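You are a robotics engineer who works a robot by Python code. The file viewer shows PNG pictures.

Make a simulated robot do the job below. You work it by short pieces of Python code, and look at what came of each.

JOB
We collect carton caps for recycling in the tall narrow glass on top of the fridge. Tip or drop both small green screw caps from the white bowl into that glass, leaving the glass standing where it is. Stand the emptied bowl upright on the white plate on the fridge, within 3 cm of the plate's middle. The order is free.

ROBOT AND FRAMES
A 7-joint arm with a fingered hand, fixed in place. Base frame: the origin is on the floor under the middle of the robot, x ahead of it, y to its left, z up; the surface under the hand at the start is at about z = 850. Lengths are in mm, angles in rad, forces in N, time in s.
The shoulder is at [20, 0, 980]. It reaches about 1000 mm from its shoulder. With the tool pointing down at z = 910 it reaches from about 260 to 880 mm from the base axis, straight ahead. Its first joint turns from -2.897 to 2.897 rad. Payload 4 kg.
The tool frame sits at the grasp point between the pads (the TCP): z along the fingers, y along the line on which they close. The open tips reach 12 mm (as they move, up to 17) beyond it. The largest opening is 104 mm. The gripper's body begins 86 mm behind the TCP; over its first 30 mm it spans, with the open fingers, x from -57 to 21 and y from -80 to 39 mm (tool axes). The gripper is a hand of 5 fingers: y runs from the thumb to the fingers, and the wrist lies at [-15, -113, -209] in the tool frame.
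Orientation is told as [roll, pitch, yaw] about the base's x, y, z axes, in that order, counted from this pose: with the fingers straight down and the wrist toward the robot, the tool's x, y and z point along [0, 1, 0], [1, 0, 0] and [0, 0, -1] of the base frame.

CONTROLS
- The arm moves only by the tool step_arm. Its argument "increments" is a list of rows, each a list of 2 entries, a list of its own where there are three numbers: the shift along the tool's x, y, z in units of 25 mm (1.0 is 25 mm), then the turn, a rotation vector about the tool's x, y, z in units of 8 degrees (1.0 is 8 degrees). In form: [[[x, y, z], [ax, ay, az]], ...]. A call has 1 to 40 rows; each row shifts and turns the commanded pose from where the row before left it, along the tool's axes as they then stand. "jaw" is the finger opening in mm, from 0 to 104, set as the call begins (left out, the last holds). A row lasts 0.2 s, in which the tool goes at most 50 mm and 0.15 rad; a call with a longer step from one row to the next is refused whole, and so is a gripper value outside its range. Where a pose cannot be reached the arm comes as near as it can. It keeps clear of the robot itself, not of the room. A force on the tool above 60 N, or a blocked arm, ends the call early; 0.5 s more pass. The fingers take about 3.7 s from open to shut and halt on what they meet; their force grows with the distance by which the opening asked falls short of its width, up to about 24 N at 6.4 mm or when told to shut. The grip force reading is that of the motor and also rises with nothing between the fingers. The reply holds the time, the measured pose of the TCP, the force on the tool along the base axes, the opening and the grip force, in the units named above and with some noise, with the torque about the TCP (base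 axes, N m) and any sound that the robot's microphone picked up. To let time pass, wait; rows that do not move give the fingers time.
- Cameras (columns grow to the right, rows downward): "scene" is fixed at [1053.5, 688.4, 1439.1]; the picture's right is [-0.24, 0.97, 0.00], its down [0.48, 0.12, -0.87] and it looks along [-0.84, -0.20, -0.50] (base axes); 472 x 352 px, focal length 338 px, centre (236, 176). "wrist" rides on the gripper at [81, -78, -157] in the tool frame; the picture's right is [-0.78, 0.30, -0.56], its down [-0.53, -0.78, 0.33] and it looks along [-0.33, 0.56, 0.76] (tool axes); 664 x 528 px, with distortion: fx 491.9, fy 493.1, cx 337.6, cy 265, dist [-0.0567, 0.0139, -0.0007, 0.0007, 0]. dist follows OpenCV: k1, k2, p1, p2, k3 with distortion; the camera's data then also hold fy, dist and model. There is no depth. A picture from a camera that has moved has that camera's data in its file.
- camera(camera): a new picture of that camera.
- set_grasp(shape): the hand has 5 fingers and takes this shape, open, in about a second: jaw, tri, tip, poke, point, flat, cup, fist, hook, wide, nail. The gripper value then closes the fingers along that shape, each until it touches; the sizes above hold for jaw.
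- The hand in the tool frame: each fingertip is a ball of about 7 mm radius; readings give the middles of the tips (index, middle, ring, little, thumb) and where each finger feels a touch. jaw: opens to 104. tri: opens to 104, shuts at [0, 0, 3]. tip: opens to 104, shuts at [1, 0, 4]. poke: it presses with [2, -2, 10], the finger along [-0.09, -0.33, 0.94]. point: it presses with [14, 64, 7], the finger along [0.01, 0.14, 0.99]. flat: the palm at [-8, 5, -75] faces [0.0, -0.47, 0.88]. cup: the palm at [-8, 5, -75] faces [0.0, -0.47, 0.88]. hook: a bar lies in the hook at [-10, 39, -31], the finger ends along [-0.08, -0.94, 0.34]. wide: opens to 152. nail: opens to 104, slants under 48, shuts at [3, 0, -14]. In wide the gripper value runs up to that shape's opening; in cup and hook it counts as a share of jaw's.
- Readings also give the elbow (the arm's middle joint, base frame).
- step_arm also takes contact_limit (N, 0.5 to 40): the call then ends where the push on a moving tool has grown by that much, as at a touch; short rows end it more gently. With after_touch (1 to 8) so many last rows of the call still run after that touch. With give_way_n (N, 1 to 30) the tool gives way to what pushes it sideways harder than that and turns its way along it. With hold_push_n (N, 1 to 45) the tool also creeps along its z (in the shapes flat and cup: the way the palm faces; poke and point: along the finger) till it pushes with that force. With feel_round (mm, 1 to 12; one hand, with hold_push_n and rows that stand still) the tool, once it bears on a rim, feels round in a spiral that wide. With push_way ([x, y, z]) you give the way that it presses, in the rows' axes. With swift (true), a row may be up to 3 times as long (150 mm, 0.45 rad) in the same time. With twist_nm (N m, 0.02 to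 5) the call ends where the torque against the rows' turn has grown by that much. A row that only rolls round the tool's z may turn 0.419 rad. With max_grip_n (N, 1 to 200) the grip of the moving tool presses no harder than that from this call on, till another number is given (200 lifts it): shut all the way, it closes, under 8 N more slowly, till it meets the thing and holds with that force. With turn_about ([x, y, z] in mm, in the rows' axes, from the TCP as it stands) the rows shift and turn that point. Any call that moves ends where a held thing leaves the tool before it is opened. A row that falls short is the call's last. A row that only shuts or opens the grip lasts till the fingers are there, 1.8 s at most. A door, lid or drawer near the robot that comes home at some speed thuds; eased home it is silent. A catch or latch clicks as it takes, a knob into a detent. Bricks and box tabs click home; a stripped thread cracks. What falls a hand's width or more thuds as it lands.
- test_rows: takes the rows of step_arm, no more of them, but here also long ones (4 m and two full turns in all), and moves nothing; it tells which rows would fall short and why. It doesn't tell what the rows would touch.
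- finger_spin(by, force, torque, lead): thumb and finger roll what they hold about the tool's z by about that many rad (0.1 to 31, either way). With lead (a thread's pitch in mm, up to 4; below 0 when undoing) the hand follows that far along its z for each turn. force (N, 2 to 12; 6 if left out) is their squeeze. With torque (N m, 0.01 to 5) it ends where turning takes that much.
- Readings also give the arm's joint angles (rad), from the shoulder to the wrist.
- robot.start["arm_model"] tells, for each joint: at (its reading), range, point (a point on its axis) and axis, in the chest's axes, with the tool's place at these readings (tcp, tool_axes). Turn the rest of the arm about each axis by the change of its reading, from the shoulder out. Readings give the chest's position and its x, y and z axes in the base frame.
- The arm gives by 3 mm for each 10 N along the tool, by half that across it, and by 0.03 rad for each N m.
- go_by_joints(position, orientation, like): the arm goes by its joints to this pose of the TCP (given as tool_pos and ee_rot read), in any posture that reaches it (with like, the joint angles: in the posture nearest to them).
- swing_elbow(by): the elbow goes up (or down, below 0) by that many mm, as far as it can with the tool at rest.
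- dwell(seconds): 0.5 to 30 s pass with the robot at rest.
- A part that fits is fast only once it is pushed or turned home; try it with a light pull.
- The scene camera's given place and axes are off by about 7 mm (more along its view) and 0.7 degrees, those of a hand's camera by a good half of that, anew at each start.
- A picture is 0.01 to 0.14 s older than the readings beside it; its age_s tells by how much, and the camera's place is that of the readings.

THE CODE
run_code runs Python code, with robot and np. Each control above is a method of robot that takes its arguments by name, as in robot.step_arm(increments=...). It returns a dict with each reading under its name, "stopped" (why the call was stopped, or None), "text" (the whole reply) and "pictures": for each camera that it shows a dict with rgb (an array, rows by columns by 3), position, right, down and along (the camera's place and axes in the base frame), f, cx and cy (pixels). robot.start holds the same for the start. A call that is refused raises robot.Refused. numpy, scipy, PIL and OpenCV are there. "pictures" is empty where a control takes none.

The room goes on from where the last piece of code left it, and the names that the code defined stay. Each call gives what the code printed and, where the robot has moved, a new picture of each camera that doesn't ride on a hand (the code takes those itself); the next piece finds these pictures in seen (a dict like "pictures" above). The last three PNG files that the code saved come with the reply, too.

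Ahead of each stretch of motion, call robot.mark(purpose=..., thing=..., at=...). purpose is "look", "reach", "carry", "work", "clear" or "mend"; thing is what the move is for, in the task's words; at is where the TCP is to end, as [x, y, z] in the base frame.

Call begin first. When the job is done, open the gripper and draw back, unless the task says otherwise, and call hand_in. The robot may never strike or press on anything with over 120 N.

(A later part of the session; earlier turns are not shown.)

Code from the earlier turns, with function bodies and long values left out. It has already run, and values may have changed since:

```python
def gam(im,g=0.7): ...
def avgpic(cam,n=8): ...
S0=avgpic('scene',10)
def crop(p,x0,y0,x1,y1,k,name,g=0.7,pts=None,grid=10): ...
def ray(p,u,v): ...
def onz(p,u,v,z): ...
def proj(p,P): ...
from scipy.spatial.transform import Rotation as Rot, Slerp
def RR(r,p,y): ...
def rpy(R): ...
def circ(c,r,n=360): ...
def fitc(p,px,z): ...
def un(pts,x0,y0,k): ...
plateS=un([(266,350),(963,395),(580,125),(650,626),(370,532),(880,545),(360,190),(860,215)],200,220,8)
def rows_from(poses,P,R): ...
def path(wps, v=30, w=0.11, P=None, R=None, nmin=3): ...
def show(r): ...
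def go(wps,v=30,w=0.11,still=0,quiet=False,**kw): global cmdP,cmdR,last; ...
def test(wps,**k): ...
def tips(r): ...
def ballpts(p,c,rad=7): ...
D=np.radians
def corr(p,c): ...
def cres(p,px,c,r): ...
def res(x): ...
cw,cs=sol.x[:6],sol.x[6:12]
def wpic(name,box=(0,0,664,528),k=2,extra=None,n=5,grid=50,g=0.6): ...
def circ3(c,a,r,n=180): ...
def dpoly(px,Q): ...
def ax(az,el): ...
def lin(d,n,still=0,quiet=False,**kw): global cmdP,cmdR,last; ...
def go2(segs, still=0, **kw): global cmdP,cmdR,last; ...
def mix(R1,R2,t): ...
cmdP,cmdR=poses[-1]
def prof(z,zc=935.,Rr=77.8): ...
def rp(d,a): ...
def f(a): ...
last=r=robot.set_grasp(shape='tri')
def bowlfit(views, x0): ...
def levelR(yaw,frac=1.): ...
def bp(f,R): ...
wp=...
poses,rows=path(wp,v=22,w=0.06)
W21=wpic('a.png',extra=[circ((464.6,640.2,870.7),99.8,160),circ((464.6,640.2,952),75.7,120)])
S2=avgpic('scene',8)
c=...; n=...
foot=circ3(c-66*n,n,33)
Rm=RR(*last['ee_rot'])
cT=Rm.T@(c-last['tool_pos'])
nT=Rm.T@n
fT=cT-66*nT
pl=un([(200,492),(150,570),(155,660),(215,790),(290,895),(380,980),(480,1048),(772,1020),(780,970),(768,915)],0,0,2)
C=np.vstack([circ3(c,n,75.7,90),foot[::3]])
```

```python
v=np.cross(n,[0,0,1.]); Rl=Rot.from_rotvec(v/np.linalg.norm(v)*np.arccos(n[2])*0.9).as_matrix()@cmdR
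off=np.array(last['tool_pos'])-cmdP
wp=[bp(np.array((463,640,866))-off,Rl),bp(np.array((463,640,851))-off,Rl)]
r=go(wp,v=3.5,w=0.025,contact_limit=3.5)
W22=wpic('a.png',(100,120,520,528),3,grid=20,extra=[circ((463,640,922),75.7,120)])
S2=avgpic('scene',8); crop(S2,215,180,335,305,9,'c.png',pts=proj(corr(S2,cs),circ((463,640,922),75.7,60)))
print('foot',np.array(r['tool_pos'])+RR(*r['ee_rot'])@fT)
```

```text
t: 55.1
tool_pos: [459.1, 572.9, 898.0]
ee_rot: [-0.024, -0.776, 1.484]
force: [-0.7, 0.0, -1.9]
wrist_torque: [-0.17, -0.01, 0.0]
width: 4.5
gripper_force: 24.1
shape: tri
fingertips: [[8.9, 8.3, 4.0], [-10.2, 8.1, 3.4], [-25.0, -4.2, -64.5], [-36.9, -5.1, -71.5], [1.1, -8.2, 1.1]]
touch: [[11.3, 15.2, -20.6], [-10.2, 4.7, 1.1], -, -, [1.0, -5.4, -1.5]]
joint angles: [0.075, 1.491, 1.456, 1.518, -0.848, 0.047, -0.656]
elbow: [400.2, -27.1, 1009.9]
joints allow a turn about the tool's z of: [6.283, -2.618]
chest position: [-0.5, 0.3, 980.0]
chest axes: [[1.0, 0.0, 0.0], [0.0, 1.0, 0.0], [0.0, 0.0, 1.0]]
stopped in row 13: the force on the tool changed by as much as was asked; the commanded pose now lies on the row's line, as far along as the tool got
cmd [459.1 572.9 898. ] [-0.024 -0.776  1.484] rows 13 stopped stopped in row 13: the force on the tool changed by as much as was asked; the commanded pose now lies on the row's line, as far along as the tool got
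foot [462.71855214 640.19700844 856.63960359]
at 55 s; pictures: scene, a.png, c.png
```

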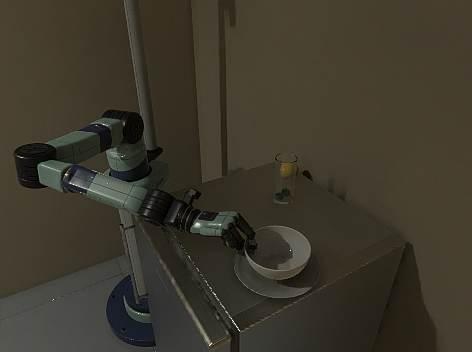

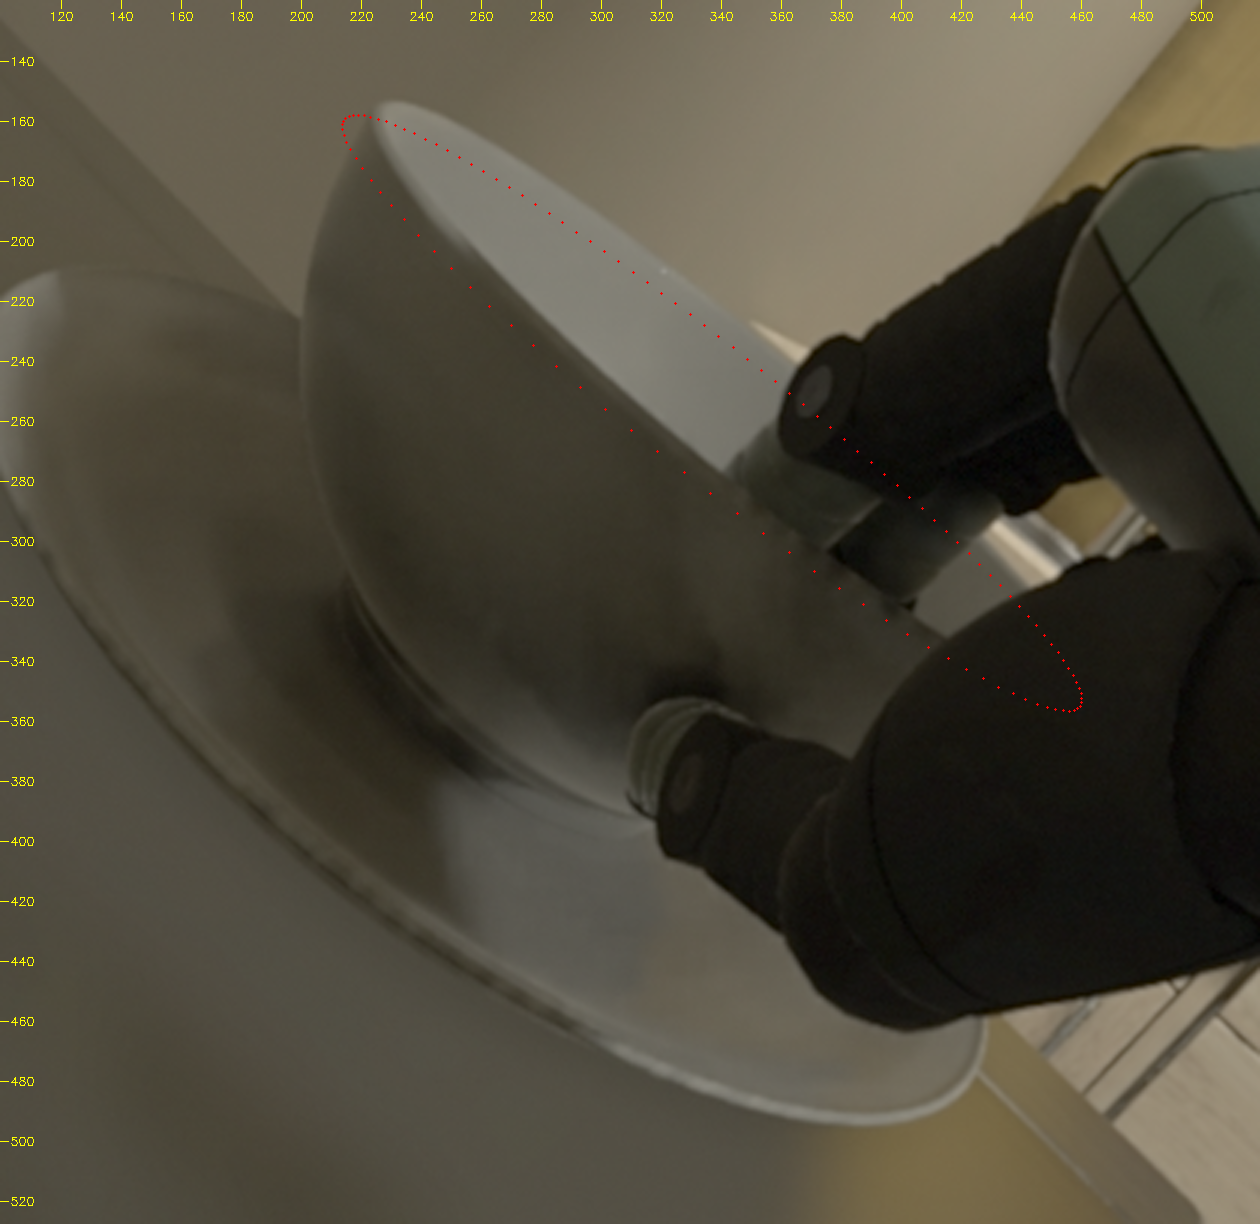

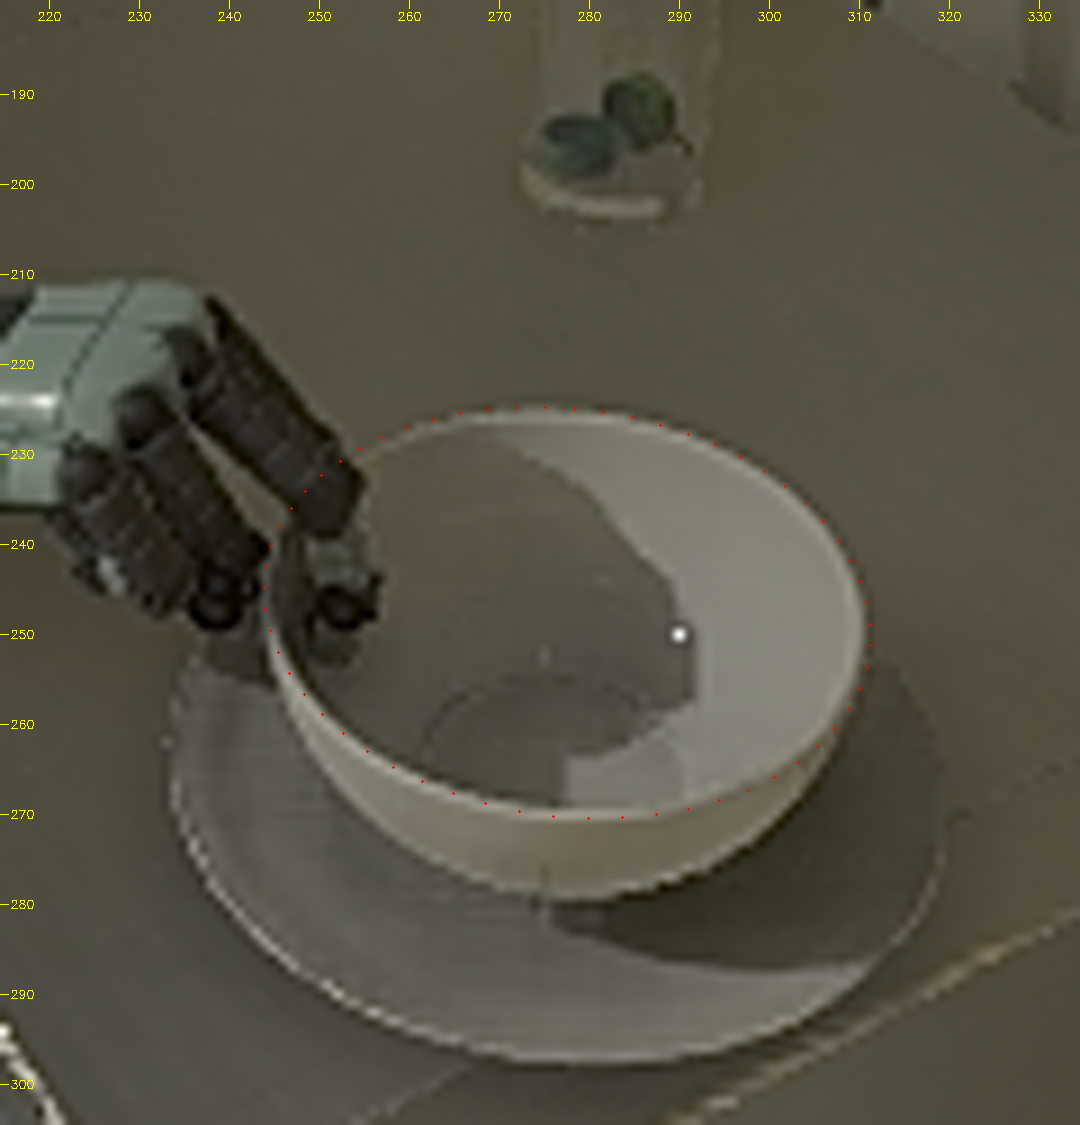

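```python
robot.mark(purpose='clear',thing='white bowl on the white plate',at=[440,500,1030])
r=lin((0,0,-1),1,still=4,jaw=26)
W23=wpic('a.png',(100,120,520,528),3,grid=20,extra=[circ((463,640,922),75.7,120)])
S2=avgpic('scene',8); crop(S2,215,180,335,305,9,'c.png',pts=proj(corr(S2,cs),circ((463,640,922),75.7,60)))
T=tips(r); print(T.round(), np.linalg.norm(T[:,:2]-[465,639],axis=1))
```

```text
t: 57.1
tool_pos: [459.1, 573.8, 898.0]
ee_rot: [-0.024, -0.776, 1.484]
force: [0.0, -0.1, -0.3]
mean force: [-0.3, -0.16, -0.17]
wrist_torque: [-0.01, -0.03, -0.03]
width: 26.9
gripper_force: 0.1
shape: tri
fingertips: [[9.0, 20.1, 3.9], [-9.1, 20.4, 4.0], [-25.2, -6.5, -55.8], [-35.6, -9.3, -61.6], [-0.1, -21.0, 2.9]]
joint angles: [0.073, 1.489, 1.45, 1.52, -0.846, 0.044, -0.656]
elbow: [400.2, -27.1, 1009.9]
joints allow a turn about the tool's z of: [6.283, -2.618]
chest position: [-0.5, 0.3, 980.0]
chest axes: [[1.0, 0.0, 0.0], [0.0, 1.0, 0.0], [0.0, 0.0, 1.0]]
cmd [459.1 572.9 897. ]
[[452. 592. 909.]
 [470. 590. 910.]
 [479. 528. 934.]
 [489. 521. 936.]
 [458. 561. 881.]] [ 49.09439099  49.08428534 112.1194552  120.69067668  78.42519303]
at 57 s; pictures: scene, a.png, c.png
```

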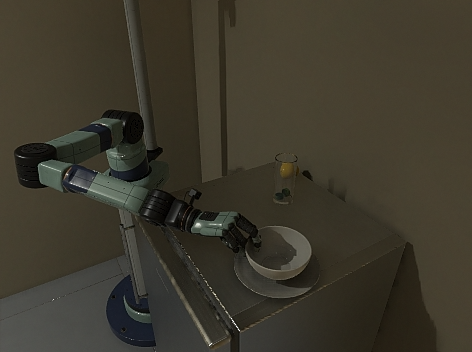

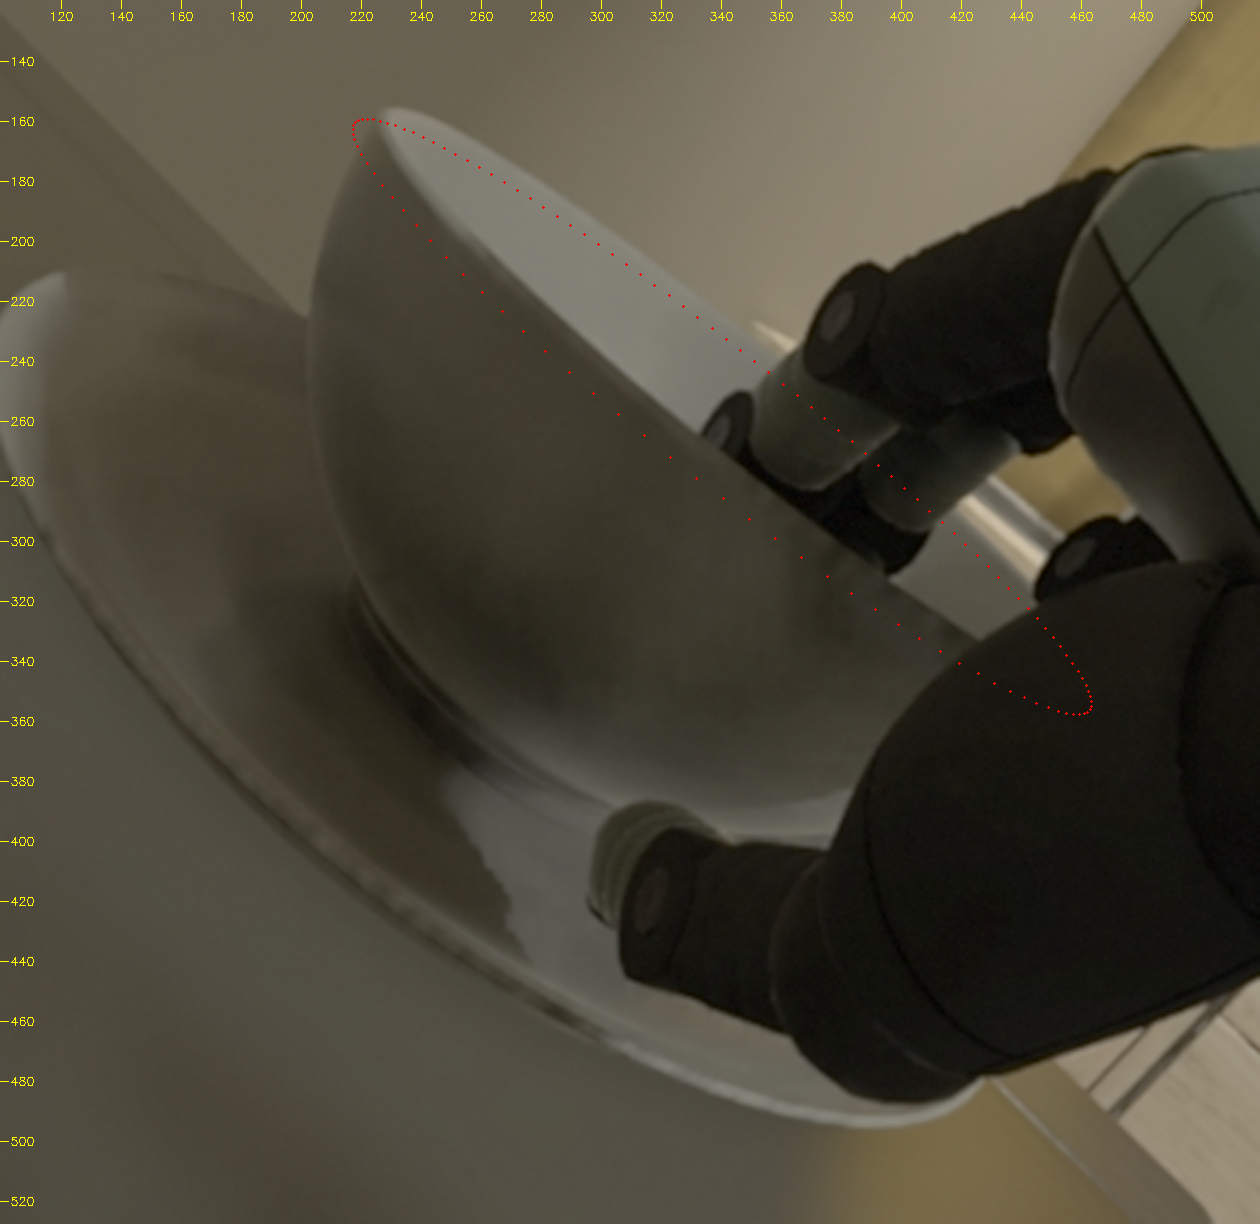

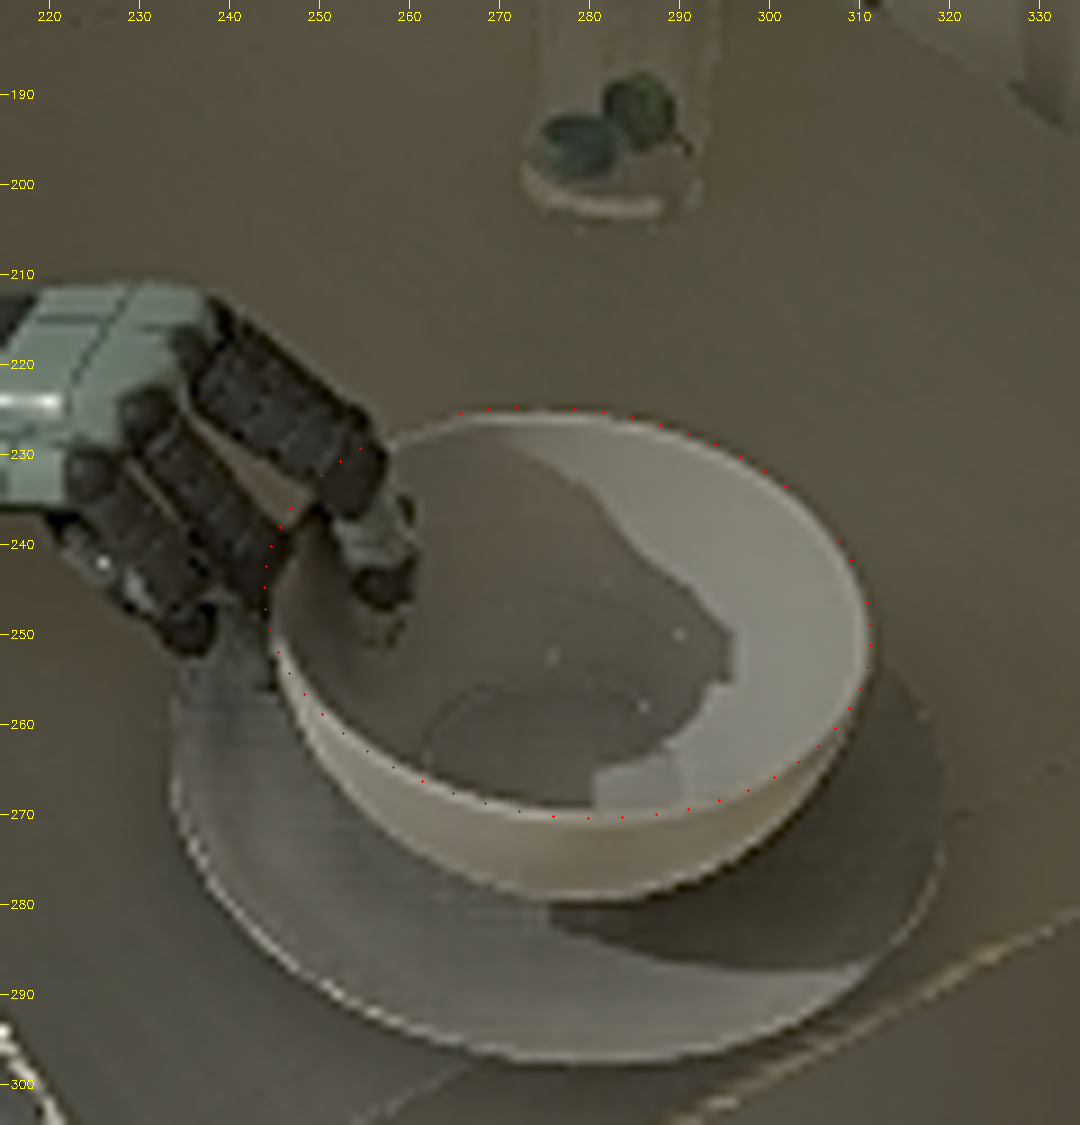

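```python
Re=RR(0,D(-22),D(80))
P0=cmdP.copy(); R_=cmdR
pre=[(P0+np.array(d),R_) for d in [(-.2,-2,5),(-.5,-5.5,14),(-1,-10,28),(-1.5,-16,46)]]
poses,rows=path([((440,500,1040),Re)],28,.1,pre[-1][0],R_)
ts=[.16,.38,.62,.82,.95,1]
post=[(pre[-1][0]+(np.array([440,500,1040.])-pre[-1][0])*t,mix(R_,Re,t)) for t in ts]
rows=rows_from(pre+post,P0,R_)
print(robot.test_rows(increments=rows)['text'])
robot.mark(purpose='clear',thing='white bowl on the white plate',at=[440,500,1040])
last=r=robot.step_arm(increments=rows,jaw=80); show(r); cmdP,cmdR=post[-1]
W24=wpic('a.png',extra=[circ((463,640,922),75.7,120),circ((463,640,869),100.4,120)])
S3=avgpic('scene',8); crop(S3,200,140,350,310,6,'c.png',pts=np.vstack([proj(corr(S3,cs),e) for e in [circ((463,640,922),75.7,60),circ((463,640,869),100.4,60),circ((169.6,619.4,999.8),32.4,24)]]))
```

```text
every row is in reach
fingertips at the last pose, as now bent (base frame): [[435.0, 522.0, 1045.0], [452.0, 519.0, 1045.0], [460.0, 470.0, 1091.0], [470.0, 464.0, 1096.0], [437.0, 483.0, 1031.0]]
t: 59.6
tool_pos: [438.6, 498.9, 1040.1]
ee_rot: [0.002, -0.38, 1.396]
force: [0.8, -0.9, 0.3]
wrist_torque: [0.03, -0.01, -0.03]
width: 80.1
gripper_force: 0.1
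shape: tri
fingertips: [[9.1, 46.9, 4.0], [-9.6, 46.8, 3.7], [-25.2, -6.5, -55.8], [-35.6, -9.3, -61.6], [-0.5, -48.3, 2.9]]
joint angles: [0.148, 0.857, 1.391, 1.508, -0.578, 0.471, -0.311]
elbow: [304.3, -44.4, 1227.1]
joints allow a turn about the tool's z of: [3.142, -1.92]
chest position: [-0.5, 0.3, 980.0]
chest axes: [[1.0, 0.0, 0.0], [0.0, 1.0, 0.0], [0.0, 0.0, 1.0]]
at 60 s; pictures: scene, a.png, c.png
```

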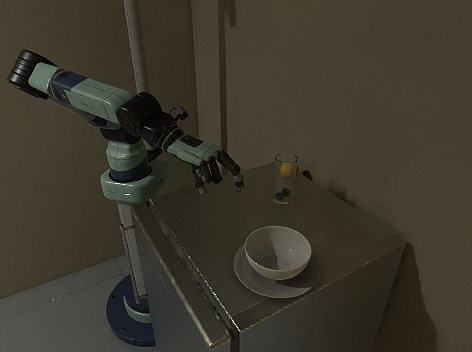

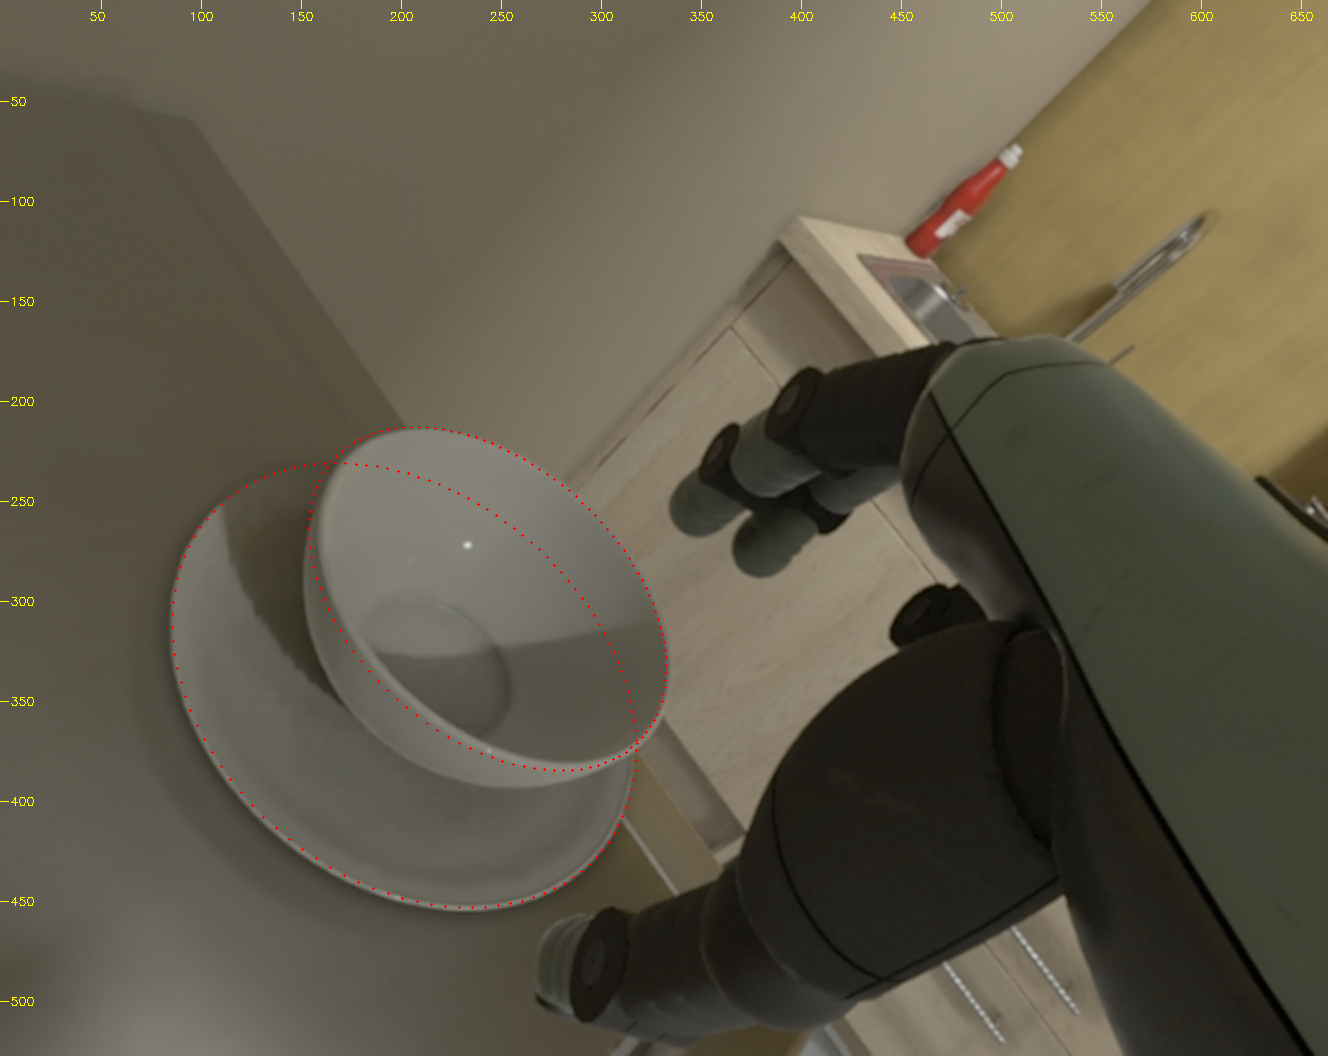

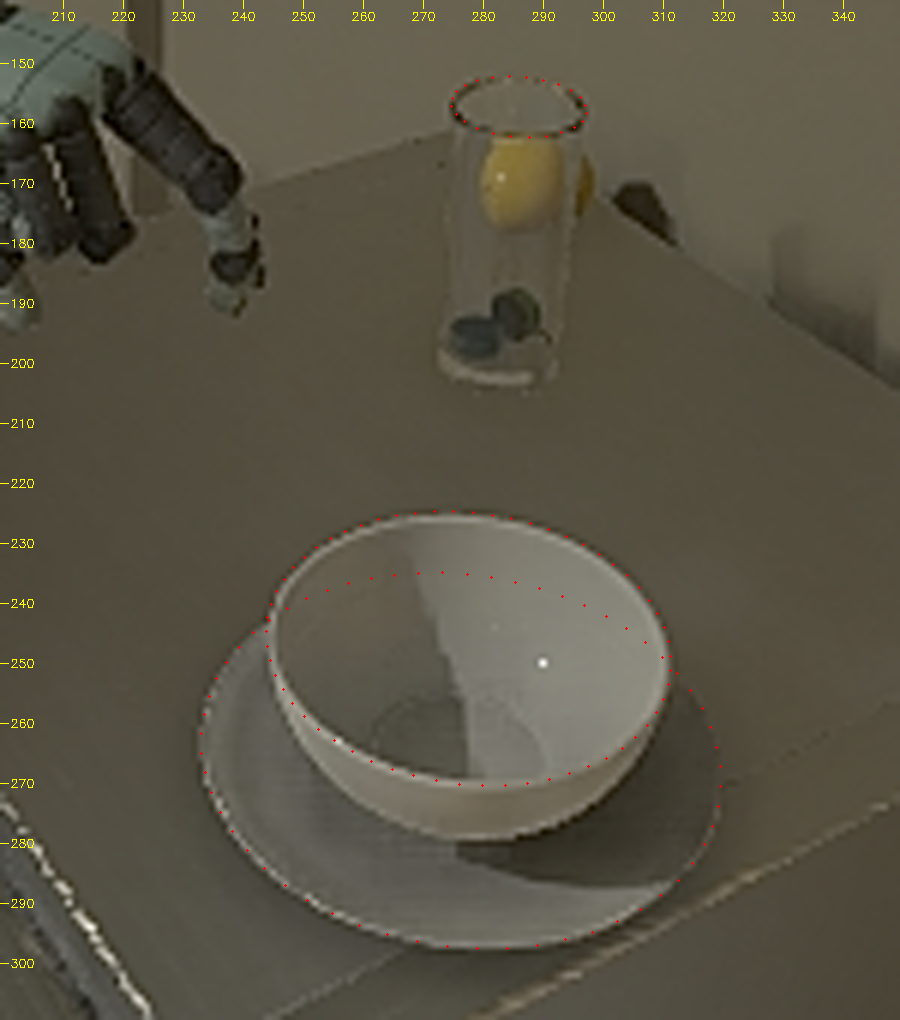

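Request:
hand_in()

```text
Handed in.
```

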